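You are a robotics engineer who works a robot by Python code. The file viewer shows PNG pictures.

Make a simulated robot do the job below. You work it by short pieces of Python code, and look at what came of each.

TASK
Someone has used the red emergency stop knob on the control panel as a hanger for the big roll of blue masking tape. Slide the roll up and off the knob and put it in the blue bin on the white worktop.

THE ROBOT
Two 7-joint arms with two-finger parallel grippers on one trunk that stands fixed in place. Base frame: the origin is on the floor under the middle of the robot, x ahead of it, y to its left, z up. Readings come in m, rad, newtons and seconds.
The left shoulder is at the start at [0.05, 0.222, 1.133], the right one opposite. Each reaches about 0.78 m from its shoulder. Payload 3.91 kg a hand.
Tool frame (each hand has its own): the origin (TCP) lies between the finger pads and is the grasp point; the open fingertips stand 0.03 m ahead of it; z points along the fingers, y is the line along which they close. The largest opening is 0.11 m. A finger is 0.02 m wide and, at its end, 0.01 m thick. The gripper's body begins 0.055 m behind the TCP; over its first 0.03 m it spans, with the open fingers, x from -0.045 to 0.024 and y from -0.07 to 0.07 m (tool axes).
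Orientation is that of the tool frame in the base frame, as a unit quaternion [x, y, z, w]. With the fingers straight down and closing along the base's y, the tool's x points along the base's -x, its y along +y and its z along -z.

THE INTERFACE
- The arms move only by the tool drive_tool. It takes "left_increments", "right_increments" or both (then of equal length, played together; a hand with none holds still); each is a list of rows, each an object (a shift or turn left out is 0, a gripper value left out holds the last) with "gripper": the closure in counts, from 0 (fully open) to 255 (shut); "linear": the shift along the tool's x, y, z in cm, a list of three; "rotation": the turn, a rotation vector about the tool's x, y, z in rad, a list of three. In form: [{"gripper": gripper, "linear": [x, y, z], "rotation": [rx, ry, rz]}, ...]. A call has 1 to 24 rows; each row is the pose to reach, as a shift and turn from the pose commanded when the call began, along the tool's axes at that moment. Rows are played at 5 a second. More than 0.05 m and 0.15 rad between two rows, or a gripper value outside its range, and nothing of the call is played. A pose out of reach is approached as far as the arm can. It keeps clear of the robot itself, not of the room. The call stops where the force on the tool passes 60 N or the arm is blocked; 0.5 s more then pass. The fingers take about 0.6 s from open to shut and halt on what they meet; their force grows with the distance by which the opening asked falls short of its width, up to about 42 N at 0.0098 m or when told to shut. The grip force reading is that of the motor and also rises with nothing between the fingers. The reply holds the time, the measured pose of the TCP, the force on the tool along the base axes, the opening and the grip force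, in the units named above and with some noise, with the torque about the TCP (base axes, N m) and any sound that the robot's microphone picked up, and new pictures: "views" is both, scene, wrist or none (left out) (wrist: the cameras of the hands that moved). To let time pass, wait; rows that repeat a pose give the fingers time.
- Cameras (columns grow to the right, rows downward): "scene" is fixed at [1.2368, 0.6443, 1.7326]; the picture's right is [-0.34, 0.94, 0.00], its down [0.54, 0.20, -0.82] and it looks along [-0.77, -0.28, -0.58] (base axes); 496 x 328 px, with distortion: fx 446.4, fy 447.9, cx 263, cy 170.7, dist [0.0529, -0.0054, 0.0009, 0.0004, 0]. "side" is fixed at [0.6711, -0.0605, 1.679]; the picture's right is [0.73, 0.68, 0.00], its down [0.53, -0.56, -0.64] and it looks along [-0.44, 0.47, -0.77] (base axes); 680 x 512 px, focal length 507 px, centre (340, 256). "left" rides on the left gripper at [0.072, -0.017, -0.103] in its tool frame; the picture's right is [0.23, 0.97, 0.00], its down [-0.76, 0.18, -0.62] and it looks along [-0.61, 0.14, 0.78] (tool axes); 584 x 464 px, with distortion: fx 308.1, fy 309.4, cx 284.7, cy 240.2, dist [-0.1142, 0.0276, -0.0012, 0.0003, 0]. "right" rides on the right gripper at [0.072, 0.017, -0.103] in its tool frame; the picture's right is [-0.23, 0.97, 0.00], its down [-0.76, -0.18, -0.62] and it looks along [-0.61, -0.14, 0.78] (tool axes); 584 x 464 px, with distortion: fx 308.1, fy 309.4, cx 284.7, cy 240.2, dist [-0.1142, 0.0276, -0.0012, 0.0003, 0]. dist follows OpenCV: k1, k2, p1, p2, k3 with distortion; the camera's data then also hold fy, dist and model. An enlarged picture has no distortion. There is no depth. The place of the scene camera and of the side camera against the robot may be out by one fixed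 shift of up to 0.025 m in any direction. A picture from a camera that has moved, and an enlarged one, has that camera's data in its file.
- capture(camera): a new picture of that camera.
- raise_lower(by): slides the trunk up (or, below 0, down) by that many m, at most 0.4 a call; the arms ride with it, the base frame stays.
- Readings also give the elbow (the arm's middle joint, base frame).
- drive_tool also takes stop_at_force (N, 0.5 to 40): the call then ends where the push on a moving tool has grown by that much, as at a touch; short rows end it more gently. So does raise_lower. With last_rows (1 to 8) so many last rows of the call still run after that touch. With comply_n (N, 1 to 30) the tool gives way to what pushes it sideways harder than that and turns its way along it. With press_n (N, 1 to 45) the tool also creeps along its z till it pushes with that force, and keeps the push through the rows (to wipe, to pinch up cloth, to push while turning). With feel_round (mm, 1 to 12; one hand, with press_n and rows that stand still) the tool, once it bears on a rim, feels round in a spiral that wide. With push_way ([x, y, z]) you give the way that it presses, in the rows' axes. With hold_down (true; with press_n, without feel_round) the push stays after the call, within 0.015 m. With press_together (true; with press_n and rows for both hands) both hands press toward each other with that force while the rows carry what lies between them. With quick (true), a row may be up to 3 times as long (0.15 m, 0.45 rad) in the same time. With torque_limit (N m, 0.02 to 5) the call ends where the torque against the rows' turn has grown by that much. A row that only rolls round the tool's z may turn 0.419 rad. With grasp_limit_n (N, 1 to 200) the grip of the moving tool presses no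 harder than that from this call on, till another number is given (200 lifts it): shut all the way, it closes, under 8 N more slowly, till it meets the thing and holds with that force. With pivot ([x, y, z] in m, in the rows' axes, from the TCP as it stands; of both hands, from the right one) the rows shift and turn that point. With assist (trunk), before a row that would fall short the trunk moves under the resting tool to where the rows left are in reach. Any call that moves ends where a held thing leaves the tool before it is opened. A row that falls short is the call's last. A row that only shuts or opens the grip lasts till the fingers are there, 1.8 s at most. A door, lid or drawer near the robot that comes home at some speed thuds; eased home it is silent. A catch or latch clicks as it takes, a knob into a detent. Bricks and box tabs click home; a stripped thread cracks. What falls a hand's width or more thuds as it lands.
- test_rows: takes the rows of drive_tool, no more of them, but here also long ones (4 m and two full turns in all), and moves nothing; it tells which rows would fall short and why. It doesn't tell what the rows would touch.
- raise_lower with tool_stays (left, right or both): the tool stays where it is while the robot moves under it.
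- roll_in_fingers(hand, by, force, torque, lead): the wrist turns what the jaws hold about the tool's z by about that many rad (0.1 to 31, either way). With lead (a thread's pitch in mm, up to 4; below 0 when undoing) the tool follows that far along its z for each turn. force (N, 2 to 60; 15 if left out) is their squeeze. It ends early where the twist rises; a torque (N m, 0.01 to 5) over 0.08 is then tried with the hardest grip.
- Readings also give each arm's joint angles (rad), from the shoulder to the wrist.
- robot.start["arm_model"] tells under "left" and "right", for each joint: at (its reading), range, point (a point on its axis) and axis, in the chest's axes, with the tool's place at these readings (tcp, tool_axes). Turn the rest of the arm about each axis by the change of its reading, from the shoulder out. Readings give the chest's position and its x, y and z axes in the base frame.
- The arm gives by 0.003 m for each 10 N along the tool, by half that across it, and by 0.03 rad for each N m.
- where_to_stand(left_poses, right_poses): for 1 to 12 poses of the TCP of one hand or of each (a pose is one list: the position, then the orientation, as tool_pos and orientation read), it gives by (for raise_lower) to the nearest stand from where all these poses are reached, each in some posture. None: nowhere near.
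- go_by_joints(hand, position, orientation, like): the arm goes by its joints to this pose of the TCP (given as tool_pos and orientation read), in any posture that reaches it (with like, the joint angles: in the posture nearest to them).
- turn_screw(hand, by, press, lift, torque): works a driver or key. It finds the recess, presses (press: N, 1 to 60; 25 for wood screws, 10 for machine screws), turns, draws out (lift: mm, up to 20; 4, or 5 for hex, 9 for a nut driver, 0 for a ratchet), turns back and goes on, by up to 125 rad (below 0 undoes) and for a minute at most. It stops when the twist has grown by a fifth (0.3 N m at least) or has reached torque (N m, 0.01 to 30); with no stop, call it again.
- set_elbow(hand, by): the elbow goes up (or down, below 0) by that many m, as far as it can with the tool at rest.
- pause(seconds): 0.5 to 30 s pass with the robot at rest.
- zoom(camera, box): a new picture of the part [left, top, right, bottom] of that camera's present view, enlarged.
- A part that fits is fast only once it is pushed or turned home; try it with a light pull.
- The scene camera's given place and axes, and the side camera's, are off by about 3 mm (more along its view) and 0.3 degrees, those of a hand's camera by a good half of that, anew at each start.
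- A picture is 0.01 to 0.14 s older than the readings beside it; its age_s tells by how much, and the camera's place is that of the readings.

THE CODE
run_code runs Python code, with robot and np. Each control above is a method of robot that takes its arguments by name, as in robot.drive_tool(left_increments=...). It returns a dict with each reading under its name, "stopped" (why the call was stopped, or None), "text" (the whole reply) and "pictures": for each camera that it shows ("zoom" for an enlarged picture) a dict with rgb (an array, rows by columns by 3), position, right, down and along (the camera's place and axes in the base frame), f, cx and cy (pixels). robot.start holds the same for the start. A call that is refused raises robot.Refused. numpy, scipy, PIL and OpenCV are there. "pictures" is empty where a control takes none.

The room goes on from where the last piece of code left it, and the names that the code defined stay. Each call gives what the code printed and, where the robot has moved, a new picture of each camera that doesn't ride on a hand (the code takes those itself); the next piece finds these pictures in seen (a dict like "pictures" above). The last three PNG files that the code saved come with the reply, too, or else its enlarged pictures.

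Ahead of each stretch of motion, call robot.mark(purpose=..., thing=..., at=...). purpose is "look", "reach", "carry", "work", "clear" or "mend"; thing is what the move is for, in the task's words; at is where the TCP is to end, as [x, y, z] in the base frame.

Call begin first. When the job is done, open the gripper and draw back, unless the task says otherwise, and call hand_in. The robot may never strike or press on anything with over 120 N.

Request:
begin()

```text
The code runs in /workdir/runs/start0.
clock: 0.0
left_tool_pos: [0.2182, 0.2631, 1.2155]
left_orientation: [0.0, 1.0, 0.001, 0.0]
left_wrist_force: [0.2, -0.2, 0.2]
left_moment: [-0.01, -0.02, -0.02]
left_opening: 0.11
left_grip_force: 0.1
left_joint angles: [0.248, 2.215, 0.588, 2.115, -0.552, 1.815, -2.337]
left_elbow: [0.0194, 0.4538, 1.32]
right_tool_pos: [0.2775, 0.0293, 1.2166]
right_orientation: [0.0, 1.0, 0.0, 0.0]
right_wrist_force: [-0.4, -0.4, -0.1]
right_moment: [0.0, -0.01, 0.01]
right_opening: 0.1102
right_grip_force: 0.0
right_joint angles: [2.103, 0.101, -1.169, 1.602, -0.981, 1.946, -1.414]
right_elbow: [0.3007, -0.2351, 1.295]
trunk travel left (down, up): [-0.375, 0.107]
chest position: [-0.0008, 0.0006, 1.1332]
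chest axes: [[1.0, 0.0004, 0.0], [-0.0004, 1.0, 0.0], [0.0, 0.0, 1.0]]
at 0 s; pictures: scene, side
```

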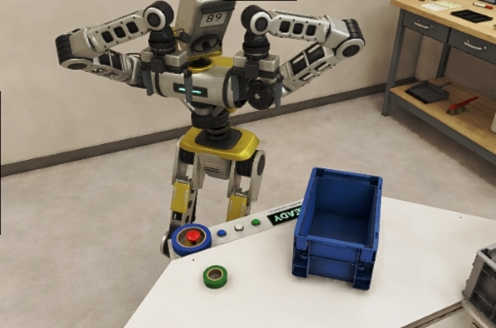

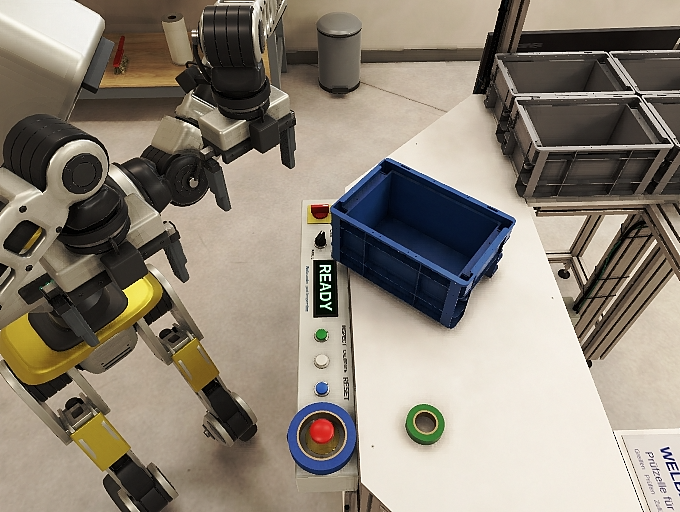

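```python
from PIL import Image
import cv2
print(robot.start.keys())
for k,v in robot.start['pictures'].items():
    print(k,{a:b for a,b in v.items() if a!='rgb'})
print(robot.start['arm_model'])
z1=robot.zoom(camera='side',box=[270,385,380,495])
z2=robot.zoom(camera='scene',box=[155,205,235,275])
for z in (z1,z2):
    print({a:b for a,b in z['pictures']['zoom'].items() if a!='rgb'}, z['pictures']['zoom']['rgb'].shape)
```

```text
dict_keys(['stopped', 'text', 'clock', 'left_tool_pos', 'left_orientation', 'left_wrist_force', 'left_moment', 'left_opening', 'left_grip_force', 'left_joint angles', 'left_elbow', 'right_tool_pos', 'right_orientation', 'right_wrist_force', 'right_moment', 'right_opening', 'right_grip_force', 'right_joint angles', 'right_elbow', 'trunk travel left (down, up)', 'chest position', 'chest axes', 'pictures', 'arm_model'])
scene {'position': array([1.2368, 0.6443, 1.7326]), 'right': array([-0.3422,  0.9396,  0.    ]), 'down': array([ 0.5414,  0.1972, -0.8173]), 'along': array([-0.768 , -0.2797, -0.5762]), 'f': 446.4, 'cx': 263.0, 'cy': 170.7, 'fy': 447.9, 'dist': array([ 0.0529, -0.0054,  0.0009,  0.0004,  0.    ]), 'model': 'radial', 'age_s': 0.091}
right {'position': array([0.2051, 0.0468, 1.3221]), 'right': array([0.2257, 0.9742, 0.0016]), 'down': array([ 0.7619, -0.1776,  0.6228]), 'along': array([ 0.607 , -0.1394, -0.7823]), 'f': 308.1, 'cx': 284.7, 'cy': 240.2, 'fy': 309.4, 'dist': array([-0.1142,  0.0276, -0.0012,  0.0003,  0.    ]), 'model': 'radial', 'age_s': 0.093}
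left {'position': array([0.1458, 0.2467, 1.317 ]), 'right': array([-2.285e-01,  9.736e-01,  6.000e-04]), 'down': array([0.762 , 0.1785, 0.6224]), 'along': array([ 0.6058,  0.1426, -0.7827]), 'f': 308.1, 'cx': 284.7, 'cy': 240.2, 'fy': 309.4, 'dist': array([-0.1142,  0.0276, -0.0012,  0.0003,  0.    ]), 'model': 'radial', 'age_s': 0.089}
side {'position': array([ 0.6711, -0.0605,  1.679 ]), 'right': array([0.7288, 0.6847, 0.    ]), 'down': array([ 0.5271, -0.5611, -0.6382]), 'along': array([-0.437 ,  0.4651, -0.7699]), 'f': 507.3, 'cx': 340.0, 'cy': 256.0, 'age_s': 0.098}
{'left': {'at': [0.24871, 2.2143, 0.58835, 2.11551, -0.55152, 1.81479, -2.3363], 'range': [[-1.15192, 2.96706], [-0.40143, 2.56563], [-2.56563, 2.56563], [0.03491, 2.51327], [-2.86234, 2.86234], [-2.00713, 2.00713], [-3.00197, 3.00197]], 'point': [[0.05, 0.1578, 0.0], [0.05, 0.2222, 0.0], [0.0368, 0.2937, 0.0519], [0.02, 0.4537, 0.1858], [0.0867, 0.3995, 0.2246], [0.2184, 0.2625, 0.2719], [0.2184, 0.2625, 0.2169]], 'axis': [[0.0, -1.0, 0.0], [0.9692, 0.0, 0.2461], [0.1477, -0.8, -0.5815], [0.7017, 0.4991, -0.5085], [-0.6727, 0.6993, -0.2418], [0.7207, 0.6932, -0.0001], [0.0, 0.0002, 1.0]], 'slides': [False, False, False, False, False, False, False], 'tcp': [0.2184, 0.2625, 0.0819], 'tool_axes': [[-1.0, -0.0004, 0.0], [-0.0004, 1.0, -0.0002], [0.0, -0.0002, -1.0]]}, 'right': {'at': [2.10399, 0.10123, -1.16989, 1.60239, -0.98088, 1.94674, -1.41424], 'range': [[-1.15192, 2.96706], [-0.40143, 2.56563], [-2.56563, 2.56563], [0.03491, 2.51327], [-2.86234, 2.86234], [-2.00713, 2.00713], [-3.00197, 3.00197]], 'point': [[0.05, -0.1578, 0.0], [0.05, -0.2222, 0.0], [0.1265, -0.2313, 0.0451], [0.3026, -0.234, 0.1581], [0.3063, -0.1507, 0.2023], [0.2778, 0.0292, 0.2742], [0.2778, 0.0292, 0.2192]], 'axis': [[0.0, -1.0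, 0.0], [0.5082, 0.0, -0.8612], [0.8568, -0.101, 0.5056], [-0.5019, -0.3883, 0.7729], [-0.1453, 0.9187, 0.3672], [-0.9877, -0.1562, 0.0], [0.0, 0.0001, -1.0]], 'slides': [False, False, False, False, False, False, False], 'tcp': [0.2778, 0.0292, 0.0842], 'tool_axes': [[-1.0, -0.0003, 0.0], [-0.0003, 1.0, 0.0001], [0.0, 0.0001, -1.0]]}}
{'position': array([ 0.6711, -0.0605,  1.679 ]), 'right': array([0.7288, 0.6847, 0.    ]), 'down': array([ 0.5271, -0.5611, -0.6382]), 'along': array([-0.437 ,  0.4651, -0.7699]), 'f': 2361.3, 'cx': 409.8, 'cy': -600.4, 'age_s': 0.098} (512, 680, 3)
{'position': array([1.2368, 0.6443, 1.7326]), 'right': array([-0.3422,  0.9396,  0.    ]), 'down': array([ 0.5414,  0.1972, -0.8173]), 'along': array([-0.768 , -0.2797, -0.5762]), 'f': 2083.2, 'cx': 564.3, 'cy': -159.0, 'age_s': 0.091} (324, 496, 3)
at 0 s; pictures: 002_zoom.png, 003_zoom.png
```

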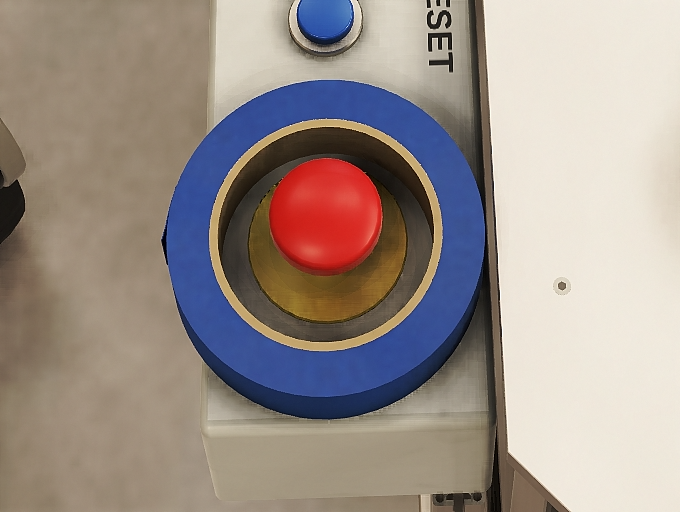

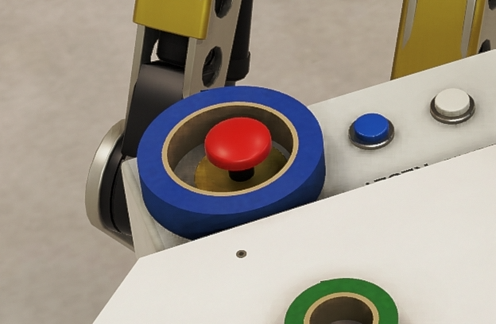

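```python
cr=robot.capture(camera='right'); cl=robot.capture(camera='left')
Image.fromarray(cr['pictures']['right']['rgb']).save('r.png')
Image.fromarray(cl['pictures']['left']['rgb']).save('l.png')
z3=robot.zoom(camera='side',box=[290,140,540,340])
Image.fromarray(z3['pictures']['zoom']['rgb']).save('z3.png')
```

```text
at 0 s; pictures: r.png, l.png, z3.png
```

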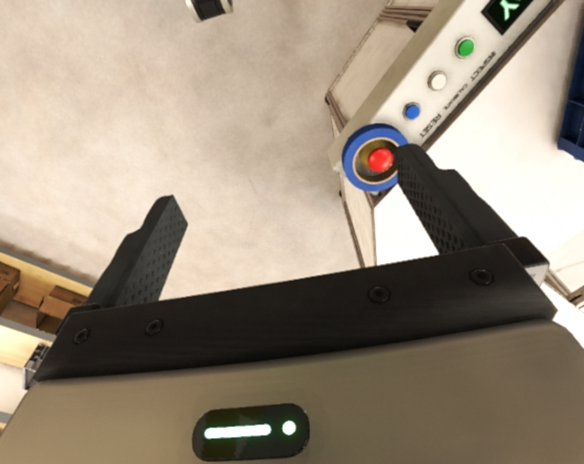

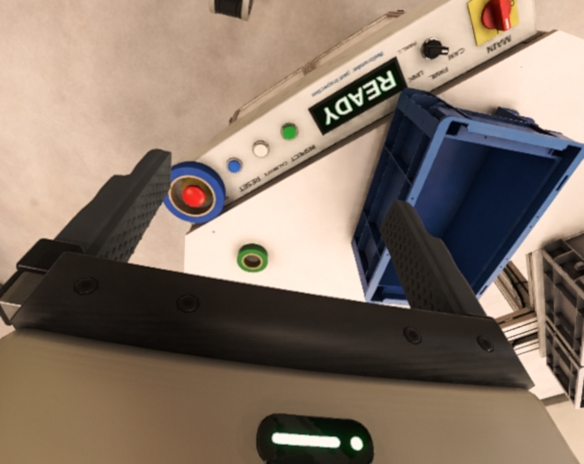

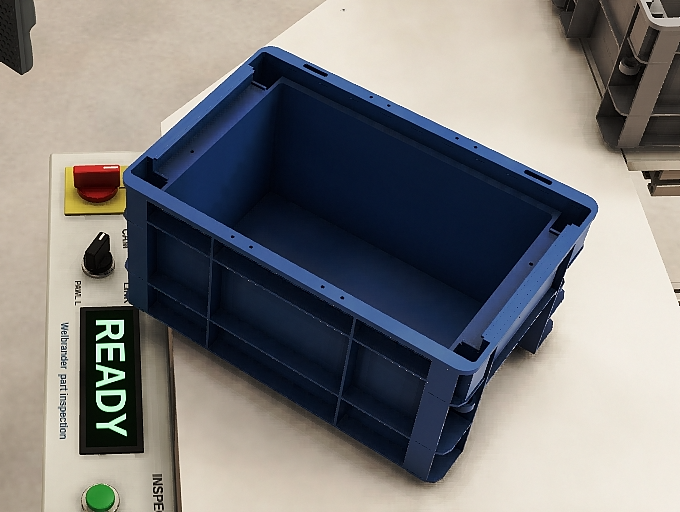

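```python
zr=robot.zoom(camera='right',box=[325,100,445,196])
zl=robot.zoom(camera='left',box=[145,135,275,238])
for z in (zr,zl):
    print({a:b for a,b in z['pictures']['zoom'].items() if a!='rgb'}, z['pictures']['zoom']['rgb'].shape)
```

```text
{'position': array([0.2051, 0.0468, 1.3221]), 'right': array([0.2257, 0.9742, 0.0016]), 'down': array([ 0.7619, -0.1776,  0.6228]), 'along': array([ 0.607 , -0.1394, -0.7823]), 'f': 1386.3, 'cx': -178.8, 'cy': 660.8, 'age_s': 0.093} (462, 584, 3)
{'position': array([0.1458, 0.2467, 1.317 ]), 'right': array([-2.285e-01,  9.736e-01,  6.000e-04]), 'down': array([0.762 , 0.1785, 0.6224]), 'along': array([ 0.6058,  0.1426, -0.7827]), 'f': 1330.8, 'cx': 625.9, 'cy': 469.8, 'age_s': 0.089} (462, 584, 3)
at 0 s; pictures: 007_zoom.png, 008_zoom.png
```

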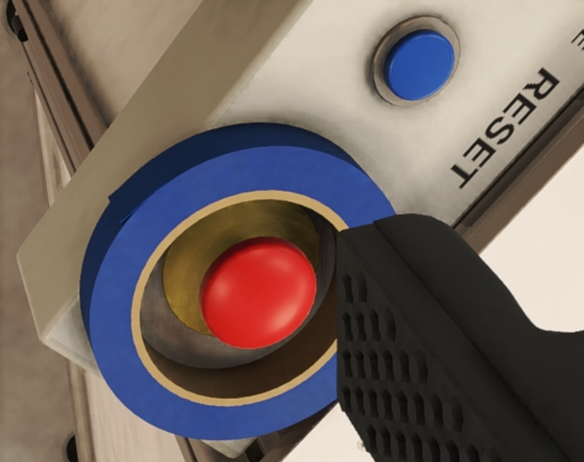

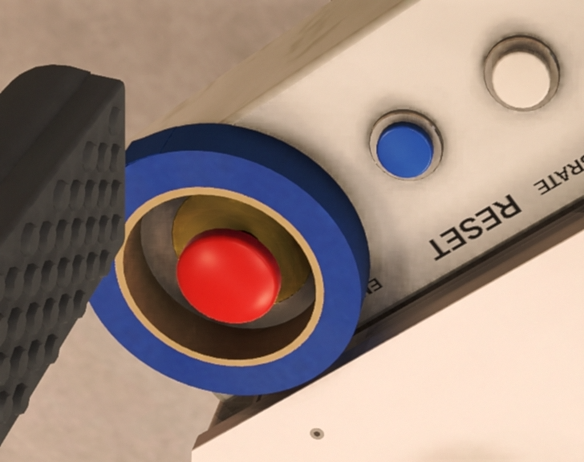

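```python
from scipy.optimize import least_squares
from scipy.spatial.transform import Rotation as Rot
def ray(c,u,v):
    if 'dist' in c and c.get('dist') is not None:
        K=np.array([[c['f'],0,c['cx']],[0,c.get('fy',c['f']),c['cy']],[0,0,1.]])
        p=cv2.undistortPoints(np.array([[[u,v]]],float),K,np.array(c['dist'],float))[0,0]
    else: p=[(u-c['cx'])/c['f'],(v-c['cy'])/c['f']]
    d=p[0]*c['right']+p[1]*c['down']+c['along']
    return np.array(c['position'],float),d/np.linalg.norm(d)
def proj(c,P):
    P=np.atleast_2d(P)-c['position']
    X=np.stack([P@c['right'],P@c['down'],P@c['along']],1)
    if 'dist' in c and c.get('dist') is not None:
        K=np.array([[c['f'],0,c['cx']],[0,c.get('fy',c['f']),c['cy']],[0,0,1.]])
        return cv2.projectPoints(X,np.zeros(3),np.zeros(3),K,np.array(c['dist'],float))[0][:,0]
    return np.stack([c['f']*X[:,0]/X[:,2]+c['cx'],c['f']*X[:,1]/X[:,2]+c['cy']],1)
def tri(obs):
    A=np.zeros((3,3));b=np.zeros(3);rs=[]
    for c,u,v in obs:
        o,d=ray(c,u,v);M=np.eye(3)-np.outer(d,d);A+=M;b+=M@o;rs.append((o,M))
    p=np.linalg.solve(A,b)
    return p,[round(float(np.linalg.norm(M@(p-o))),4) for o,M in rs]
Z1,Z2,ZR,ZL=[z['pictures']['zoom'] for z in (z1,z2,zr,zl)]
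np.set_printoptions(precision=4,suppress=True)
print('knob fixed',tri([(Z1,326,211),(Z2,238,139)]))
print('knob hand',tri([(ZR,260,294),(ZL,228,278)]))
print('blue fixed',tri([(Z1,325,16),(Z2,372,124)]))
print('blue hand',tri([(ZR,421,65),(ZL,405,152)]))
print('screw fixed',tri([(Z1,562,286),(Z2,241,254)]))
# tan ring pixels
def tanmask(c):
    h=cv2.cvtColor(c['rgb'],cv2.COLOR_RGB2HSV)
    return h
for n,c,pts in (('Z1',Z1,[(326,346),(326,122),(214,236)]),('Z2',Z2,[(230,193),(240,103),(165,150)]),('ZR',ZR,[(220,402),(270,194),(136,310)]),('ZL',ZL,[(235,362),(205,190),(320,290)])):
    h=tanmask(c);print(n,[(h[v,u],c['rgb'][v,u]) for u,v in pts])
```

```text
knob fixed (array([0.4385, 0.1442, 0.8634]), [0.0004, 0.0004])
knob hand (array([0.4425, 0.1541, 0.855 ]), [0.0019, 0.0019])
blue fixed (array([0.3787, 0.2034, 0.8414]), [0.0013, 0.0013])
blue hand (array([0.3825, 0.2142, 0.8348]), [0.0022, 0.0022])
screw fixed (array([0.5136, 0.184 , 0.8534]), [0.0004, 0.0004])
Z1 [(array([ 19, 110, 195], dtype=uint8), array([195, 165, 111], dtype=uint8)), (array([ 20, 110, 194], dtype=uint8), array([194, 166, 110], dtype=uint8)), (array([ 19, 111, 195], dtype=uint8), array([195, 165, 110], dtype=uint8))]
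Z2 [(array([ 19,  95, 196], dtype=uint8), array([196, 170, 123], dtype=uint8)), (array([ 19,  89, 192], dtype=uint8), array([192, 167, 125], dtype=uint8)), (array([ 19, 105, 190], dtype=uint8), array([190, 162, 112], dtype=uint8))]
ZR [(array([ 19, 120, 191], dtype=uint8), array([191, 159, 101], dtype=uint8)), (array([ 19, 119, 193], dtype=uint8), array([193, 160, 103], dtype=uint8)), (array([ 19, 117, 192], dtype=uint8), array([192, 159, 104], dtype=uint8))]
ZL [(array([ 17, 124, 210], dtype=uint8), array([210, 165, 108], dtype=uint8)), (array([ 17, 124, 208], dtype=uint8), array([208, 163, 107], dtype=uint8)), (array([ 17, 124, 208], dtype=uint8), array([208, 164, 107], dtype=uint8))]
at 0 s; pictures: none, as the robot has not moved
```

```python
from scipy import ndimage as ndi
def ringpts(c,cen,rmin,rmax):
    h=cv2.cvtColor(c['rgb'],cv2.COLOR_RGB2HSV).astype(int)
    blue=(h[...,0]>100)&(h[...,0]<125)&(h[...,1]>120)
    tan=(h[...,0]>13)&(h[...,0]<24)&(h[...,1]>75)&(h[...,1]<140)&(h[...,2]>165)
    inner=[];outer=[]
    for a in np.linspace(0,2*np.pi,120,endpoint=False):
        r=np.arange(rmin,rmax,0.25)
        u=cen[0]+r*np.cos(a);v=cen[1]+r*np.sin(a)
        ok=(u>0)&(v>0)&(u<h.shape[1]-1)&(v<h.shape[0]-1)
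        u,v,r=u[ok],v[ok],r[ok]
        b=blue[np.round(v).astype(int),np.round(u).astype(int)];t=tan[np.round(v).astype(int),np.round(u).astype(int)]
        if not b.any(): continue
        i=np.argmax(b)
        ti=np.where(t[max(0,i-50):i])[0]
        if len(ti)<6: continue
        j=max(0,i-50)+ti[-1]
        if i-j>14: continue
        m=(i+j)/2
        inner.append((np.interp(m,np.arange(len(u)),u),np.interp(m,np.arange(len(u)),v)))
    return np.array(inner)
cams={'Z1':(Z1,(326,235),70,200),'Z2':(Z2,(231,148),30,110),'ZR':(ZR,(240,298),60,190),'ZL':(ZL,(220,276),60,170)}
RP={k:ringpts(*v) for k,v in cams.items()}
print({k:len(v) for k,v in RP.items()})
def nrm(a,b):
    n=np.array([a,b,1.]);return n/np.linalg.norm(n)
def circ_res(c,pts,C,n,r,sh):
    out=[]
    for u,v in pts:
        o,d=ray(c,u,v);o=o+sh
        t=((C-o)@n)/(d@n);out.append(np.linalg.norm(o+t*d-C)-r)
    return np.array(out)
def res(x):
    C=x[:3];n=nrm(*x[3:5]);r=x[5];sh=x[6:9]
    return np.concatenate([circ_res(cams[k][0],RP[k],C,n,r,sh if k in('Z1','Z2') else np.zeros(3)) for k in cams])
s=least_squares(res,[0.44,0.15,0.85,0,0,0.04,0,0,0],loss='soft_l1',f_scale=0.001)
print(s.x,np.abs(s.fun).mean())
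# each with own free in-plane center (normal only)
for k in cams:
    def r1(x):
        C=np.array([x[0],x[1],s.x[2]])
        return circ_res(cams[k][0],RP[k],C,nrm(x[2],x[3]),x[4],s.x[6:9] if k in('Z1','Z2') else np.zeros(3))
    q=least_squares(r1,[s.x[0],s.x[1],s.x[3],s.x[4],s.x[5]],loss='soft_l1',f_scale=0.0003)
    print(k,q.x,np.abs(q.fun).mean())
```

```text
{'Z1': 120, 'Z2': 114, 'ZR': 97, 'ZL': 111}
[ 0.445   0.1498  0.8543 -0.0107 -0.0046  0.041   0.003   0.0097 -0.0044] 0.0008264145961448305
Z1 [ 0.4452  0.1497 -0.0005 -0.0016  0.0407] 5.461580860560341e-05
Z2 [ 0.4448  0.15   -0.0014  0.0018  0.0407] 0.0001285577293750194
ZR [ 0.4432  0.1485  0.0055 -0.0002  0.041 ] 7.282771654262223e-05
ZL [ 0.4469  0.1512 -0.0011 -0.0009  0.041 ] 8.75592375566209e-05
at 0 s; pictures: none, as the robot has not moved
```

```python
za=robot.zoom(camera='side',box=[170,70,320,220])
zb=robot.zoom(camera='side',box=[30,200,200,360])
zc=robot.zoom(camera='scene',box=[130,45,300,125])
```

```text
at 0 s; pictures: 009_zoom.png, 010_zoom.png, 011_zoom.png
```

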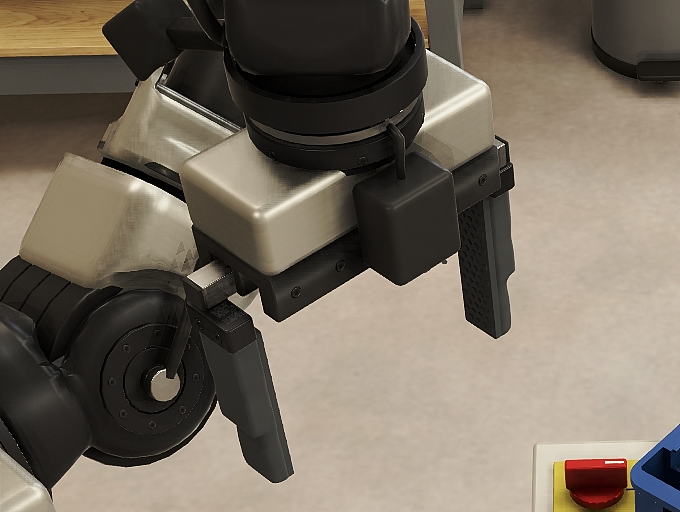

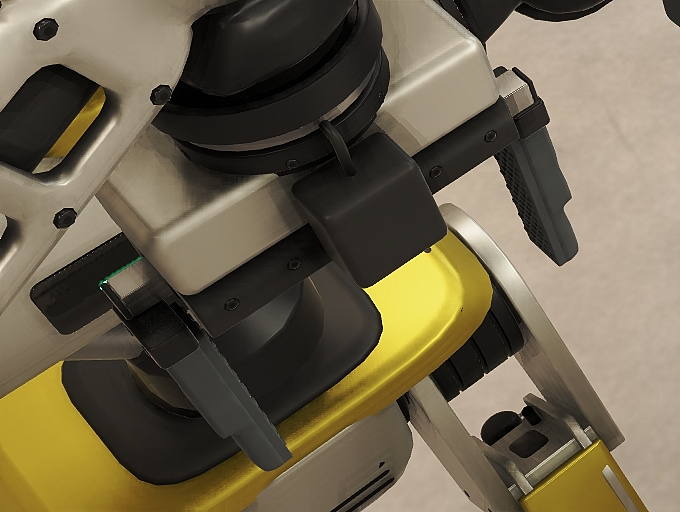

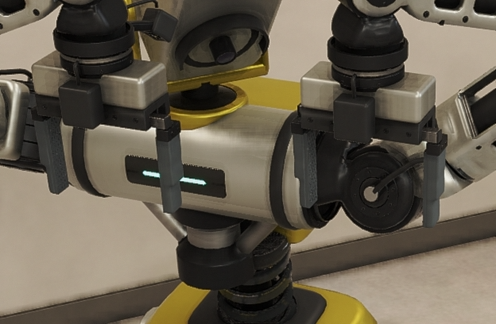

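```python
zf1=robot.zoom(camera='right',box=[60,180,230,330])
zf2=robot.zoom(camera='right',box=[380,130,550,280])
F1,F2=zf1['pictures']['zoom'],zf2['pictures']['zoom']
sh=s.x[6:9]
def edgepts(c,cen,rmin,rmax,maskf,last=True):
    h=cv2.cvtColor(c['rgb'],cv2.COLOR_RGB2HSV).astype(int)
    m=maskf(h);out=[]
    for a in np.linspace(0,2*np.pi,90,endpoint=False):
        r=np.arange(rmin,rmax,0.25);u=cen[0]+r*np.cos(a);v=cen[1]+r*np.sin(a)
        ok=(u>0)&(v>0)&(u<h.shape[1]-1)&(v<h.shape[0]-1);u,v=u[ok],v[ok]
        b=m[np.round(v).astype(int),np.round(u).astype(int)]
        if b.any():
            i=np.where(b)[0][-1]
            out.append((u[i],v[i]))
    return np.array(out)
red=lambda h:((h[...,0]<8)|(h[...,0]>172))&(h[...,1]>130)&(h[...,2]>90)
KP={'Z1':edgepts(Z1,(326,215),5,90,red),'Z2':edgepts(Z2,(238,143),5,50,red),'ZR':edgepts(ZR,(260,294),5,75,red),'ZL':edgepts(ZL,(228,276),5,70,red)}
# per-camera shift from the ring
own={}
for k in cams:
    b=sh if k in('Z1','Z2') else np.zeros(3)
    q=least_squares(lambda x:circ_res(cams[k][0],RP[k],np.array([0.445,0.150,0.8543]),np.array([0,0,1.]),0.0408,b+x),[0,0,0],loss='soft_l1',f_scale=0.0003)
    own[k]=b+q.x;print(k,own[k])
def rk(x):
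    return np.concatenate([circ_res(cams[k][0],KP[k],x[:3],np.array([0,0,1.]),x[3+i],own[k]) for i,k in enumerate(cams)])
q=least_squares(rk,[0.445,0.15,0.855,0.02,.02,.02,.02]);print('knob',q.x)
def onz(k,u,v,z):
    o,d=ray(cams[k][0],u,v);o=o+own[k];return o+d*(z-o[2])/d[2]
C=np.array([0.445,0.150,0.8543])
for u,v in [(167,236),(485,236),(326,80),(326,397),(219,236),(433,236),(326,128),(326,341)]:
    print(u,v,np.linalg.norm(onz('Z1',u,v,C[2])-C))
for z in np.arange(0.815,0.84,0.003):
    print(round(z,3),np.linalg.norm((onz('Z1',326,419,z)-C)[:2]),np.linalg.norm((onz('ZR',262,122,z)-C)[:2]),np.linalg.norm((onz('ZL',225,124,z)-C)[:2]))
```

```text
Z1 [ 0.0033  0.0096 -0.0025]
Z2 [ 0.006   0.0114 -0.0013]
ZR [ 0.0026  0.0018 -0.0015]
ZL [-0.0004 -0.0017 -0.0023]
knob [0.4421 0.1537 0.8567 0.0204 0.0222 0.0202 0.0205]
167 236 0.05536859222227235
485 236 0.0558614298965626
326 80 0.05541640718070024
326 397 0.05594334256780346
219 236 0.03720319538220524
433 236 0.03769573025851525
326 128 0.037286596815800266
326 341 0.037626022584780525
0.815 0.05147680906312335 0.05122892568507569 0.04836676629079848
0.818 0.052355123440173686 0.05206703277232355 0.04974150432115507
0.821 0.053233611310481314 0.05292492028571962 0.05113175940725566
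0.824 0.05411226422429585 0.053801642014474765 0.05253629969153422
0.827 0.05499107427037248 0.05469629229048321 0.05395400956113586
0.83 0.055870034033856264 0.05560800578933408 0.0553838776848896
0.833 0.056749136558047385 0.05653595701918912 0.05682498626795886
0.836 0.057628375309638685 0.05747935955586975 0.05827650142673149
0.839 0.05850774414706363 0.05843746507591399 0.05973766458419002
at 0 s; pictures: 012_zoom.png, 013_zoom.png
```

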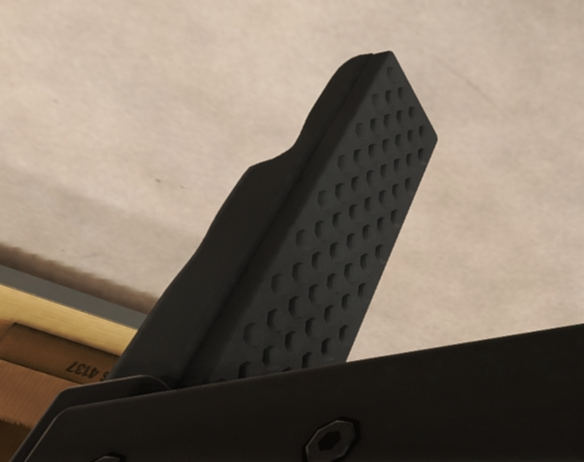

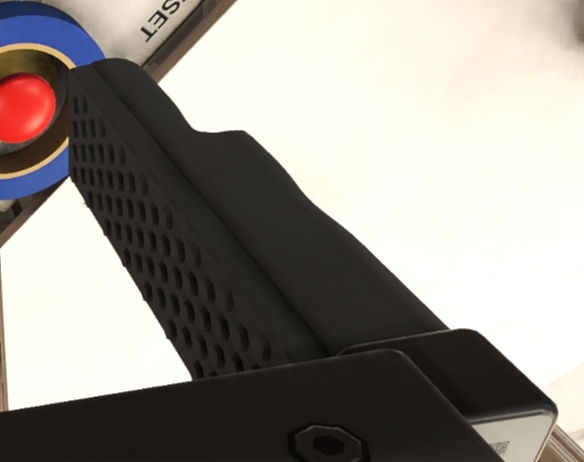

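```python
def T(r,h):
    return np.array(r[h+'_tool_pos']),Rot.from_quat(r[h+'_orientation']).as_matrix()
p0,R0=T(zf1 if 'right_tool_pos' in zf1 else robot.start,'right')
def toolpt(c,u,v,x,p0=p0,R0=R0):
    o,d=ray(c,u,v);o=R0.T@(o-p0);d=R0.T@d
    return o+d*(x-o[0])/d[0]
for u,v in [(390,51),(362,55),(335,72),(297,148),(247,167),(200,246),(115,375)]: print('F1',u,v,toolpt(F1,u,v,0.01))
print(toolpt(F1,438,140,-0.01))
for u,v in [(70,69),(110,58),(140,66),(197,131),(245,131),(315,207),(450,329)]: print('F2',u,v,toolpt(F2,u,v,0.01))
print(toolpt(F2,70,178,-0.01))
zb2=robot.zoom(camera='scene',box=[270,155,410,300])
zb3=robot.zoom(camera='left',box=[340,70,584,320])
print(z3['pictures']['zoom']['cx'])
```

```text
F1 390 51 [ 0.01   -0.0547  0.0279]
F1 362 55 [ 0.01   -0.0602  0.0287]
F1 335 72 [ 0.01   -0.0637  0.0244]
F1 297 148 [ 0.01   -0.0616  0.002 ]
F1 247 167 [ 0.01   -0.0688 -0.0006]
F1 200 246 [ 0.01   -0.0676 -0.0182]
F1 115 375 [ 0.01   -0.0674 -0.0398]
[-0.01   -0.0551  0.0291]
F2 70 69 [0.01   0.0558 0.0281]
F2 110 58 [0.01   0.0622 0.0289]
F2 140 66 [0.01   0.065  0.0239]
F2 197 131 [0.01   0.0646 0.0015]
F2 245 131 [ 0.01    0.0695 -0.0009]
F2 315 207 [ 0.01    0.0688 -0.02  ]
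F2 450 329 [ 0.01    0.0696 -0.0425]
[-0.01    0.056   0.0287]
148.0
at 0 s; pictures: 014_zoom.png, 015_zoom.png
```

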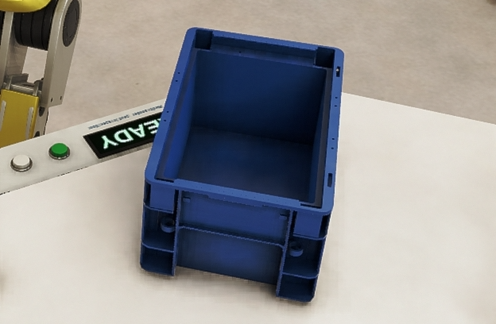

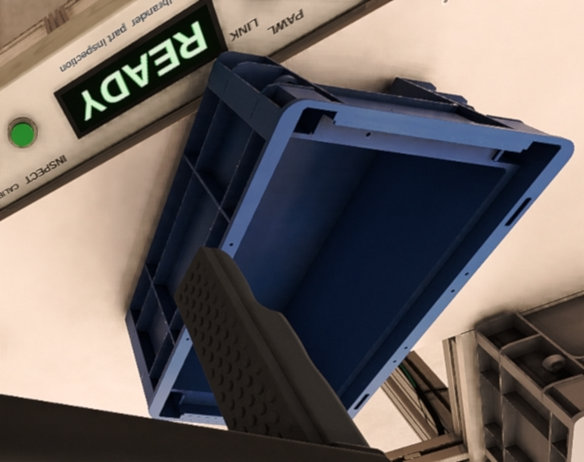

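```python
def shifted(c,s_):
    d=dict(c);d['position']=np.array(c['position'])+s_;return d
S3=shifted(z3['pictures']['zoom'],own['Z1']);B2=shifted(zb2['pictures']['zoom'],own['Z2']);B3=zb3['pictures']['zoom']
cor={}
for n,o in dict(A=[(S3,118,177),(B2,188,27),(B3,292,97)],B=[(S3,268,42),(B2,343,50),(B3,580,141)],C=[(S3,604,205),(B2,333,214)],D=[(S3,470,377),(B2,142,178),(B3,147,418)]).items():
    cor[n]=tri(o)[0];print(n,tri(o))
print('size',np.linalg.norm(cor['A']-cor['B']),np.linalg.norm(cor['A']-cor['D']),np.linalg.norm(cor['C']-cor['B']),np.linalg.norm(cor['C']-cor['D']))
bc=np.mean(list(cor.values()),0);print('centre',bc)
# inner opening
inn={}
for n,o in dict(B=[(S3,281,77),(B2,332,69),(B3,512,168)],A=[(S3,160,190),(B2,195,49),(B3,292,137)],C=[(S3,558,213),(B2,321,206)]).items():
    inn[n]=tri(o)[0];print('inner',n,tri(o))
print('floor B',tri([(S3,271,189),(B2,312,146)]))
print('foot D',tri([(S3,436,484),(B2,141,268),(B3,126,318)]))
print('screw',tri([(shifted(Z1,own['Z1']),562,286),(shifted(Z2,own['Z2']),241,254),(shifted(ZL,own['ZL']),317,434)]))
print('blue',tri([(shifted(Z1,own['Z1']),325,16),(shifted(Z2,own['Z2']),372,124),(shifted(ZL,own['ZL']),405,152),(shifted(ZR,own['ZR']),421,65)]))
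```

```text
A (array([0.1941, 0.4285, 0.9958]), [0.0008, 0.0011, 0.0006])
B (array([0.1761, 0.6222, 0.9954]), [0.0015, 0.0011, 0.0004])
C (array([0.4682, 0.6512, 0.9945]), [0.0007, 0.0007])
D (array([0.4861, 0.4548, 0.9973]), [0.0015, 0.0002, 0.0014])
size 0.19454575345939218 0.29314334677055853 0.29350389944066324 0.19722663410748642
centre [0.3312 0.5392 0.9957]
inner B (array([0.2017, 0.6123, 0.9803]), [0.0022, 0.0018, 0.0024])
inner A (array([0.219 , 0.4473, 0.9842]), [0.0016, 0.0037, 0.0022])
inner C (array([0.4428, 0.6377, 0.9778]), [0.0005, 0.0005])
floor B (array([0.2045, 0.6076, 0.8561]), [0.0014, 0.0014])
foot D (array([0.4819, 0.4591, 0.8541]), [0.0026, 0.0017, 0.002])
screw (array([0.5169, 0.1938, 0.8492]), [0.0, 0.0002, 0.0001])
blue (array([0.3817, 0.2135, 0.8374]), [0.0012, 0.001, 0.0003, 0.0004])
at 0 s; pictures: none, as the robot has not moved
```

```python
zd=robot.zoom(camera='side',box=[160,30,320,190])
ze=robot.zoom(camera='scene',box=[215,15,305,120])
SD=shifted(zd['pictures']['zoom'],own['Z1']);SE=shifted(ze['pictures']['zoom'],own['Z2'])
pl,Rl=T(robot.start,'left')
def drawbox(img,c,lo,hi,p,R,col):
    V=np.array([[x,y,z] for x in(lo[0],hi[0]) for y in(lo[1],hi[1]) for z in(lo[2],hi[2])])
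    uv=proj(c,p+V@R.T)
    for i in range(8):
        for b in(1,2,4):
            if not i&b: cv2.line(img,tuple(np.round(uv[i]).astype(int)),tuple(np.round(uv[i|b]).astype(int)),col,1)
for n,c in(('sd',SD),('se',SE)):
    im=np.ascontiguousarray(np.clip((c['rgb']/255.)**0.65*255,0,255).astype(np.uint8))
    drawbox(im,c,(-0.024,-0.06,-0.10),(0.024,0.06,-0.055),pl,Rl,(0,255,0))
    drawbox(im,c,(-0.01,0.055,0),(0.01,0.065,0.03),pl,Rl,(255,255,0))
    drawbox(im,c,(-0.01,-0.065,0),(0.01,-0.055,0.03),pl,Rl,(255,255,0))
    uv=proj(c,pl+Rl@np.array([0.072,-0.017,-0.103]))[0];cv2.circle(im,tuple(uv.astype(int)),4,(255,0,0),-1)
    Image.fromarray(im).resize((im.shape[1]*3//2,im.shape[0]*3//2)).save(n+'.png')
```

```text
at 0 s; pictures: sd.png, se.png
```

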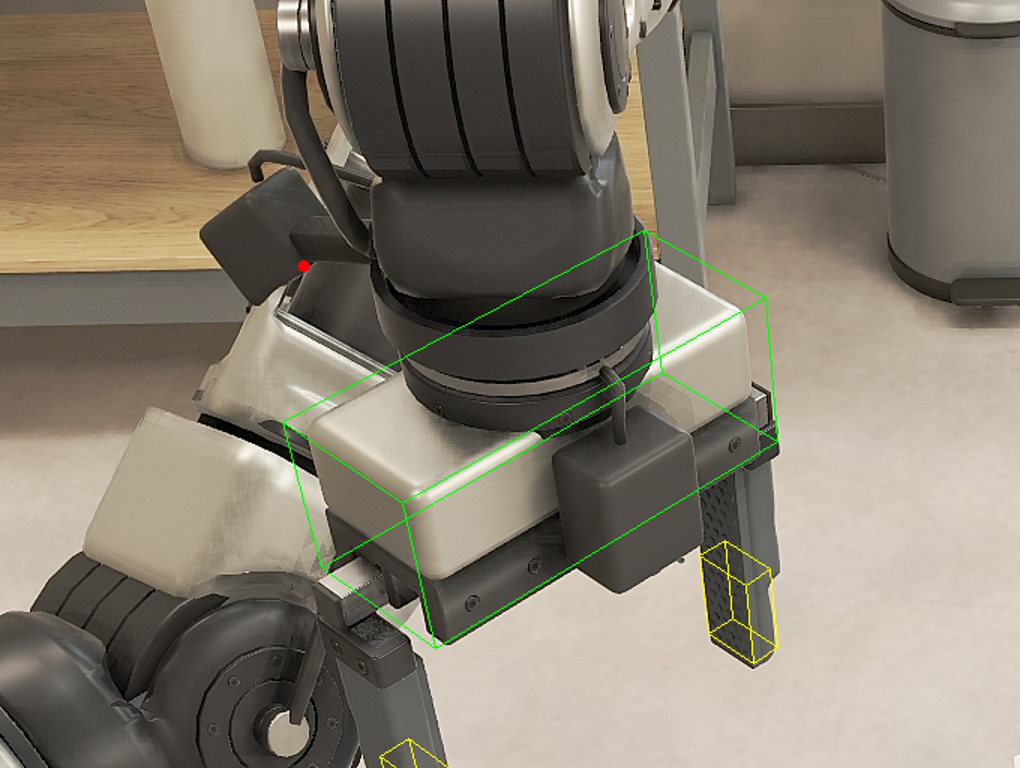

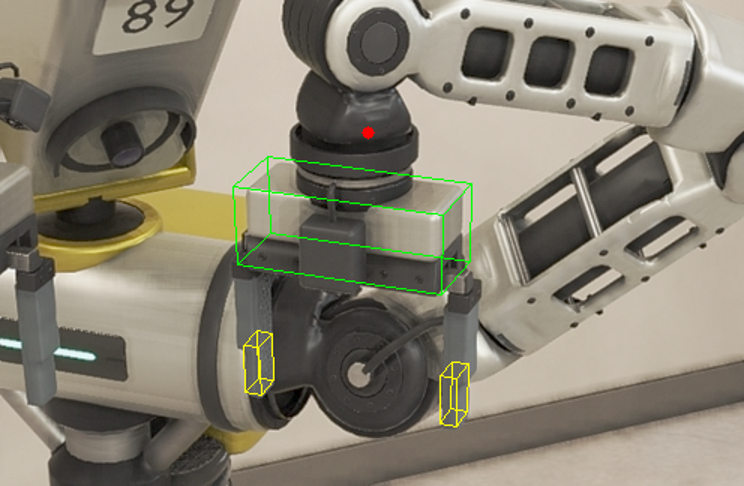

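```python
th=np.linspace(0,2*np.pi,72)
outline=np.vstack([np.c_[0.0556*np.cos(th),0.0465+0.0556*np.sin(th)],[[x,y] for x in(-.024,.024) for y in(-.058,.058)],[[-.045,.018],[-.045,-.018]],[[.103,-.04],[.103,0.0],[.06,-.04]]])
Rdown=np.diag([-1.,1,-1])
def Ryaw(deg): return Rot.from_euler('z',deg,degrees=True).as_matrix()@Rdown
ax=(cor['D']-cor['A']+cor['C']-cor['B'])[:2];ax/=np.linalg.norm(ax);ay=np.array([-ax[1],ax[0]])
for d in range(-10,101,10):
    P=outline@Ryaw(d)[:2,:2].T;a=P@ax;b=P@ay
    tcp=bc[:2]-ax*(a.max()+a.min())/2-ay*(b.max()+b.min())/2
    print(d,round((0.243-np.ptp(a))/2,4),round((0.16-np.ptp(b))/2,4),tcp)
def rows_for(p,R,poses,grips=None):
    out=[]
    for i,(q,Q) in enumerate(poses):
        row={'linear':[float(x) for x in R.T@(q-p)*100],'rotation':[float(x) for x in Rot.from_matrix(R.T@Q).as_rotvec()]}
        if grips is not None: row['gripper']=int(round(grips[i]))
        out.append(row)
    return out
def bez(P,t):
    P=[np.array(x,float) for x in P]
    while len(P)>1: P=[(1-t)*a+t*b for a,b in zip(P,P[1:])]
    return P[0]
def arcpath(P,n):
    ts=np.linspace(0,1,400);X=np.array([bez(P,t) for t in ts]);L=np.r_[0,np.cumsum(np.linalg.norm(np.diff(X,axis=0),axis=1))]
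    u=np.arange(1,n+1)/n;e=u*u*(3-2*u)
    return [np.array([np.interp(k*L[-1],L,X[:,j]) for j in range(3)]) for k in e],e
YAW=40.
uvec=-Ryaw(YAW)[:,1]
G=np.array([0.445,0.150,0])+0.0463*uvec;G[2]=0.8543-0.018+0.0285
PRE=G+[0,0,0.055]
pts,e=arcpath([pl,[0.36,0.22,1.13],PRE+[0,0,0.11],PRE],16)
poses=[(q,Ryaw(YAW*min(1,k*1.15))) for q,k in zip(pts,e)]
rows=rows_for(pl,Rl,poses,[188*min(1,k*1.3) for k in e])
print(G,PRE,max(np.linalg.norm(a-b) for a,b in zip(pts,pts[1:])))
print(robot.test_rows(left_increments=rows)['text'])
```

```text
-10 0.0326 -0.0014 [0.3539 0.5222]
0 0.0384 -0.0009 [0.3562 0.5205]
10 0.0442 -0.0008 [0.3584 0.5206]
20 0.0476 -0.0026 [0.3585 0.5237]
30 0.0505 -0.0085 [0.3546 0.532 ]
40 0.0528 -0.0126 [0.3472 0.5395]
50 0.0485 -0.0147 [0.3457 0.5466]
60 0.0442 -0.0148 [0.3461 0.553 ]
70 0.0414 -0.0128 [0.3469 0.5581]
80 0.0401 -0.0089 [0.3482 0.5619]
90 0.0406 -0.0031 [0.3498 0.5642]
100 0.0407 0.0027 [0.3498 0.5665]
[0.4748 0.1145 0.8648] [0.4748 0.1145 0.9198] 0.04062493919170629
left hand would fall short: row 12, 13, 14, 15, 16 (row 12: joint 1, 2 at its end (1 is at the shoulder); short by 0.023 m and 0.035 rad; another posture of the arm reaches the last pose; with assist the robot looks for a place from which the rows are in reach)
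at 0 s; pictures: scene, side
```

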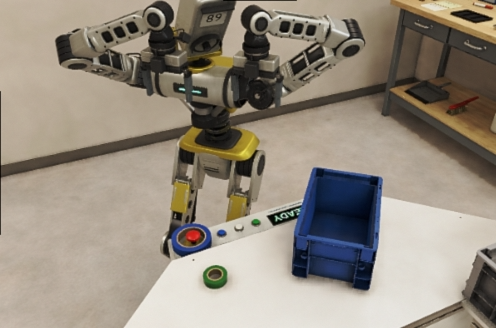

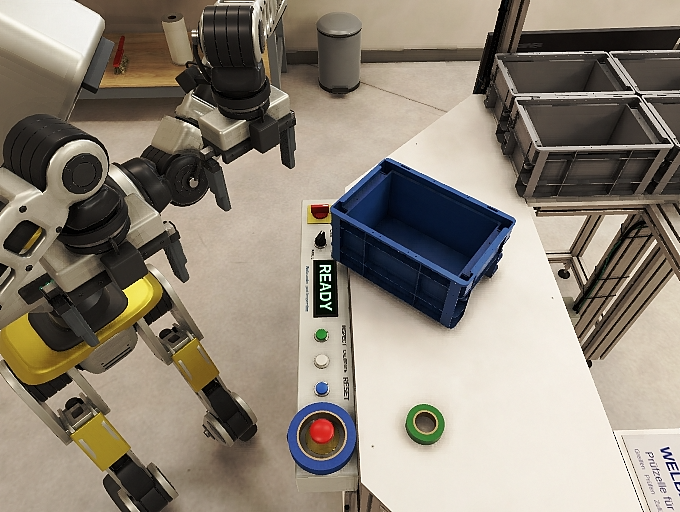

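```python
AM=robot.start['arm_model']['left'];chest=np.array(robot.start['chest position'])
q0=np.array(robot.start['left_joint angles']);lim=np.array(AM['range'])
def fk(q,AM=AM,full=False):
    Rm=np.eye(3);t=np.zeros(3);pts=[]
    for i in range(7):
        a=np.array(AM['axis'][i]);a/=np.linalg.norm(a);p=np.array(AM['point'][i])
        pts.append(Rm@p+t+chest)
        Ri=Rot.from_rotvec(a*(q[i]-AM['at'][i])).as_matrix()
        t=Rm@(p-Ri@p)+t;Rm=Rm@Ri
    P=Rm@np.array(AM['tcp'])+t+chest;Rt=Rm@np.array(AM['tool_axes']).T
    return (P,Rt,np.array(pts)) if full else (P,Rt)
def ik(p,R,qi,ez=None):
    def f(q):
        P,Rt,pts=fk(q,full=True)
        r=[*(P-p),*(0.3*Rot.from_matrix(Rt@R.T).as_rotvec()),*(1e-4*(q-qi))]
        if ez is not None:r.append(0.3*(pts[3,2]-ez))
        return r
    s_=least_squares(f,np.clip(qi,lim[:,0]+.02,lim[:,1]-.02),bounds=(lim[:,0]+.01,lim[:,1]-.01));return s_.x,np.linalg.norm(s_.fun[:6])
print(fk(q0))
rng=np.random.default_rng(0);sols=[]
for ez in (1.05,1.10,1.15,1.2,1.25):
    seen_=[]
    for k in range(14):
        q,err=ik(PRE,Ryaw(YAW),rng.uniform(lim[:,0],lim[:,1]),ez)
        if err<1e-3 and abs(fk(q,full=True)[2][3,2]-ez)<0.005 and not any(np.abs(q-x).max()<0.1 for x in seen_):
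            seen_.append(q);sols.append(q)
            tr=[fk(q0+(q-q0)*t,full=True) for t in np.linspace(0,1,21)]
            Pp=np.array([x[0] for x in tr]);d=(PRE-pl)/np.linalg.norm(PRE-pl)
            dev=np.linalg.norm(np.cross(Pp-pl,d),axis=1).max()
            print(ez,q.round(2),'elbow',tr[-1][2][3].round(2),'dev',dev.round(3),'minz',Pp[:,2].min().round(3),'dq',np.abs(q-q0).max().round(2))
for d in list(range(-180,181,15)):
    P=outline@Ryaw(d)[:2,:2].T;a=P@ax;b=P@ay
    tcp=bc[:2]-ax*(a.max()+a.min())/2-ay*(b.max()+b.min())/2
    print(d,round((0.243-np.ptp(a))/2,4),round((0.164-np.ptp(b))/2,4),tcp)
```

```text
(array([0.2178, 0.2632, 1.2151]), array([[-1.    , -0.0005, -0.0005],
       [-0.0005,  1.    ,  0.0005],
       [ 0.0005,  0.0005, -1.    ]]))
1.05 [ 1.23  0.48 -1.17  1.59  1.27 -1.8   1.71] elbow [0.31 0.34 1.05] dev 0.335 minz 0.92 dq 4.05
1.05 [ 1.23  0.48 -1.17  1.58 -1.87  1.8  -1.43] elbow [0.31 0.34 1.05] dev 0.162 minz 0.92 dq 1.76
1.1 [ 1.44  0.52 -1.46  1.59  1.46 -1.61  1.75] elbow [0.31 0.35 1.1 ] dev 0.319 minz 0.92 dq 4.09
1.1 [ 1.44  0.52 -1.46  1.58 -1.68  1.61 -1.39] elbow [0.31 0.35 1.1 ] dev 0.145 minz 0.92 dq 2.05
1.15 [ 1.65  0.52 -1.75  1.59  1.64 -1.43  1.75] elbow [0.32 0.35 1.15] dev 0.304 minz 0.92 dq 4.09
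1.15 [ 1.65  0.52 -1.75  1.58 -1.51  1.43 -1.39] elbow [0.32 0.35 1.15] dev 0.128 minz 0.92 dq 2.34
1.2 [ 1.85  0.46 -2.04  1.59  1.83 -1.23  1.72] elbow [0.32 0.34 1.2 ] dev 0.288 minz 0.92 dq 4.06
1.2 [ 1.85  0.46 -2.04  1.58 -1.31  1.23 -1.42] elbow [0.32 0.34 1.2 ] dev 0.11 minz 0.92 dq 2.63
1.25 [ 2.04  0.33 -2.33  1.58 -1.06  1.03 -1.51] elbow [0.31 0.31 1.25] dev 0.09 minz 0.92 dq 2.92
1.25 [ 2.04  0.33 -2.33  1.59  2.08 -1.03  1.63] elbow [0.31 0.31 1.25] dev 0.273 minz 0.92 dq 3.97
-180 0.0384 0.0011 [0.3061 0.5578]
-165 0.0468 0.0007 [0.3025 0.5567]
-150 0.0505 -0.0065 [0.3078 0.5463]
-135 0.0512 -0.0119 [0.3166 0.5352]
-120 0.0442 -0.0128 [0.3162 0.5254]
-105 0.0406 -0.0091 [0.3148 0.5182]
-90 0.0406 -0.0011 [0.3125 0.5141]
-75 0.0402 0.0073 [0.3137 0.5105]
-60 0.033 0.011 [0.324  0.5158]
-45 0.0276 0.0117 [0.3351 0.5246]
-30 0.0267 0.0047 [0.3449 0.5242]
-15 0.0304 0.0011 [0.3521 0.5229]
0 0.0384 0.0011 [0.3562 0.5205]
15 0.0468 0.0007 [0.3598 0.5217]
30 0.0505 -0.0065 [0.3546 0.532 ]
45 0.0512 -0.0119 [0.3457 0.5431]
60 0.0442 -0.0128 [0.3461 0.553 ]
75 0.0406 -0.0091 [0.3475 0.5602]
90 0.0406 -0.0011 [0.3498 0.5642]
105 0.0402 0.0073 [0.3487 0.5678]
120 0.033 0.011 [0.3383 0.5626]
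135 0.0276 0.0117 [0.3272 0.5537]
150 0.0267 0.0047 [0.3174 0.5541]
165 0.0304 0.0011 [0.3102 0.5555]
180 0.0384 0.0011 [0.3061 0.5578]
at 0 s; pictures: none, as the robot has not moved
```

```python
HI=G+[0,0,0.11]
AMR=robot.start['arm_model']['right']
pr,Rr,ptr=fk(np.array(robot.start['right_joint angles']),AMR,True)
def segpts(a,b,n=10): return [a+(b-a)*t for t in np.linspace(0,1,n)]
def body(P,R,pts):
    o=[(x,0.05) for x in segpts(pts[3],pts[5])]+[(x,0.045) for x in segpts(pts[5],P-R[:,2]*0.1)]
    o+=[(P+R@np.array([0,y,-0.075]),0.03) for y in np.linspace(-.045,.045,5)]+[(P+R@np.array([0,y,z]),0.012) for y in(-.06,.06) for z in(-.04,0,.025)]+[(P+R@np.array([.082,0,-0.115]),0.035)]
    return o
BR=body(pr,Rr,ptr)
for ez in(1.15,1.2,1.25):
    qh,err=ik(HI,Ryaw(YAW),np.array([1.85,0.46,-2.04,1.58,-1.31,1.23,-1.42]),ez)
    print('ez',ez,qh.round(2),err)
    for t in np.linspace(0,1,11):
        P,R,pts=fk(q0+(qh-q0)*t,full=True)
        dm=min(np.linalg.norm(a-b)-ra-rb for a,ra in body(P,R,pts) for b,rb in BR)
        print('  ',round(t,1),P.round(3),'z',R[:,2].round(2),'elbow',pts[3].round(2),'gap to right',round(dm,3))
```

```text
ez 1.15 [ 1.63  0.53 -1.55  1.58 -1.52  1.62 -1.39] 4.392526589540535e-08
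   0.0 [0.218 0.263 1.215] z [-0.  0. -1.] elbow [0.02 0.45 1.32] gap to right 0.095
   0.1 [0.241 0.303 1.207] z [ 0.07 -0.17 -0.98] elbow [0.01 0.48 1.27] gap to right 0.128
   0.2 [0.266 0.333 1.186] z [ 0.11 -0.32 -0.94] elbow [0.02 0.51 1.22] gap to right 0.16
   0.3 [0.296 0.348 1.155] z [ 0.12 -0.44 -0.89] elbow [0.04 0.52 1.18] gap to right 0.187
   0.4 [0.33  0.345 1.119] z [ 0.1  -0.52 -0.85] elbow [0.07 0.52 1.14] gap to right 0.206
   0.5 [0.365 0.321 1.084] z [ 0.04 -0.56 -0.83] elbow [0.11 0.51 1.11] gap to right 0.206
   0.6 [0.397 0.283 1.052] z [-0.02 -0.56 -0.83] elbow [0.16 0.5  1.09] gap to right 0.174
   0.7 [0.423 0.235 1.026] z [-0.08 -0.5  -0.86] elbow [0.21 0.47 1.09] gap to right 0.139
   0.8 [0.443 0.186 1.004] z [-0.11 -0.38 -0.92] elbow [0.25 0.44 1.1 ] gap to right 0.113
   0.9 [0.459 0.144 0.986] z [-0.09 -0.21 -0.97] elbow [0.29 0.4  1.12] gap to right 0.107
   1.0 [0.475 0.115 0.975] z [-0. -0. -1.] elbow [0.32 0.36 1.15] gap to right 0.12
ez 1.2 [ 1.84  0.5  -1.84  1.58 -1.33  1.43 -1.41] 1.588318178305378e-08
   0.0 [0.218 0.263 1.215] z [-0.  0. -1.] elbow [0.02 0.45 1.32] gap to right 0.095
   0.1 [0.241 0.301 1.207] z [ 0.07 -0.2  -0.98] elbow [0.01 0.48 1.27] gap to right 0.126
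   0.2 [0.267 0.328 1.185] z [ 0.11 -0.38 -0.92] elbow [0.02 0.51 1.22] gap to right 0.154
   0.3 [0.299 0.337 1.154] z [ 0.12 -0.51 -0.85] elbow [0.04 0.52 1.17] gap to right 0.176
   0.4 [0.335 0.326 1.12 ] z [ 0.09 -0.6  -0.79] elbow [0.08 0.52 1.14] gap to right 0.19
   0.5 [0.37  0.295 1.088] z [ 0.02 -0.65 -0.76] elbow [0.12 0.51 1.11] gap to right 0.195
   0.6 [0.4   0.249 1.059] z [-0.05 -0.64 -0.77] elbow [0.17 0.49 1.1 ] gap to right 0.158
   0.7 [0.423 0.199 1.033] z [-0.12 -0.56 -0.82] elbow [0.22 0.47 1.11] gap to right 0.121
   0.8 [0.439 0.154 1.009] z [-0.14 -0.43 -0.89] elbow [0.26 0.43 1.13] gap to right 0.097
   0.9 [0.454 0.124 0.988] z [-0.11 -0.24 -0.97] elbow [0.29 0.39 1.16] gap to right 0.1
   1.0 [0.475 0.115 0.975] z [-0. -0. -1.] elbow [0.31 0.35 1.2 ] gap to right 0.115
ez 1.25 [ 2.04  0.42 -2.14  1.58 -1.12  1.24 -1.48] 1.5007735298433715e-08
   0.0 [0.218 0.263 1.215] z [-0.  0. -1.] elbow [0.02 0.45 1.32] gap to right 0.095
   0.1 [0.241 0.298 1.206] z [ 0.06 -0.24 -0.97] elbow [0.01 0.49 1.27] gap to right 0.123
   0.2 [0.269 0.32  1.184] z [ 0.1  -0.45 -0.89] elbow [0.02 0.51 1.21] gap to right 0.146
   0.3 [0.303 0.322 1.154] z [ 0.1  -0.6  -0.79] elbow [0.04 0.52 1.17] gap to right 0.162
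   0.4 [0.34  0.301 1.123] z [ 0.06 -0.7  -0.71] elbow [0.08 0.52 1.13] gap to right 0.168
   0.5 [0.374 0.26  1.094] z [-0.02 -0.74 -0.67] elbow [0.14 0.51 1.11] gap to right 0.169
   0.6 [0.4   0.206 1.067] z [-0.11 -0.72 -0.69] elbow [0.19 0.49 1.11] gap to right 0.137
   0.7 [0.417 0.152 1.04 ] z [-0.18 -0.63 -0.75] elbow [0.24 0.46 1.13] gap to right 0.097
   0.8 [0.429 0.113 1.011] z [-0.2  -0.48 -0.86] elbow [0.27 0.42 1.16] gap to right 0.08
   0.9 [0.445 0.099 0.985] z [-0.14 -0.26 -0.96] elbow [0.3  0.38 1.2 ] gap to right 0.095
   1.0 [0.475 0.115 0.975] z [ 0. -0. -1.] elbow [0.3  0.33 1.25] gap to right 0.108
at 0 s; pictures: none, as the robot has not moved
```

```python
qh,err=ik(HI,Ryaw(YAW),np.array([1.95,0.46,-2.0,1.58,-1.2,1.33,-1.44]),1.235)
robot.mark(purpose='reach',thing='big roll of blue masking tape',at=[float(x) for x in G])
r=robot.go_by_joints(hand='left',position=[float(x) for x in HI],orientation=[float(x) for x in Rot.from_matrix(Ryaw(YAW)).as_quat()],like=[float(x) for x in qh])
print(r['text'])
c1=robot.capture(camera='left');L1=c1['pictures']['left'];Image.fromarray(L1['rgb']).save('l1.png')
zz=robot.zoom(camera='left',box=[240,50,460,225]);ZL1=zz['pictures']['zoom'];Image.fromarray(ZL1['rgb']).save('zl1.png')
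```

```text
clock: 4.8
left_tool_pos: [0.4743, 0.1148, 0.9755]
left_orientation: [-0.342, 0.94, 0.002, -0.001]
left_wrist_force: [0.7, -0.1, 0.5]
left_moment: [-0.01, -0.01, 0.01]
left_opening: 0.11
left_grip_force: 0.1
left_joint angles: [1.951, 0.469, -1.998, 1.583, -1.225, 1.333, -1.445]
left_elbow: [0.3097, 0.3399, 1.2268]
right_tool_pos: [0.2776, 0.0293, 1.2167]
right_orientation: [0.0, 1.0, 0.0, 0.0]
right_wrist_force: [-0.4, 0.4, 0.2]
right_moment: [0.02, 0.0, -0.02]
right_opening: 0.1102
right_grip_force: 0.1
right_joint angles: [2.105, 0.101, -1.171, 1.602, -0.981, 1.946, -1.415]
right_elbow: [0.3015, -0.2344, 1.2915]
trunk travel left (down, up): [-0.375, 0.107]
chest position: [-0.0007, 0.0006, 1.1332]
chest axes: [[1.0, 0.0, -0.0001], [0.0, 1.0, 0.0], [0.0001, 0.0, 1.0]]
at 5 s; pictures: scene, side, l1.png, zl1.png
```

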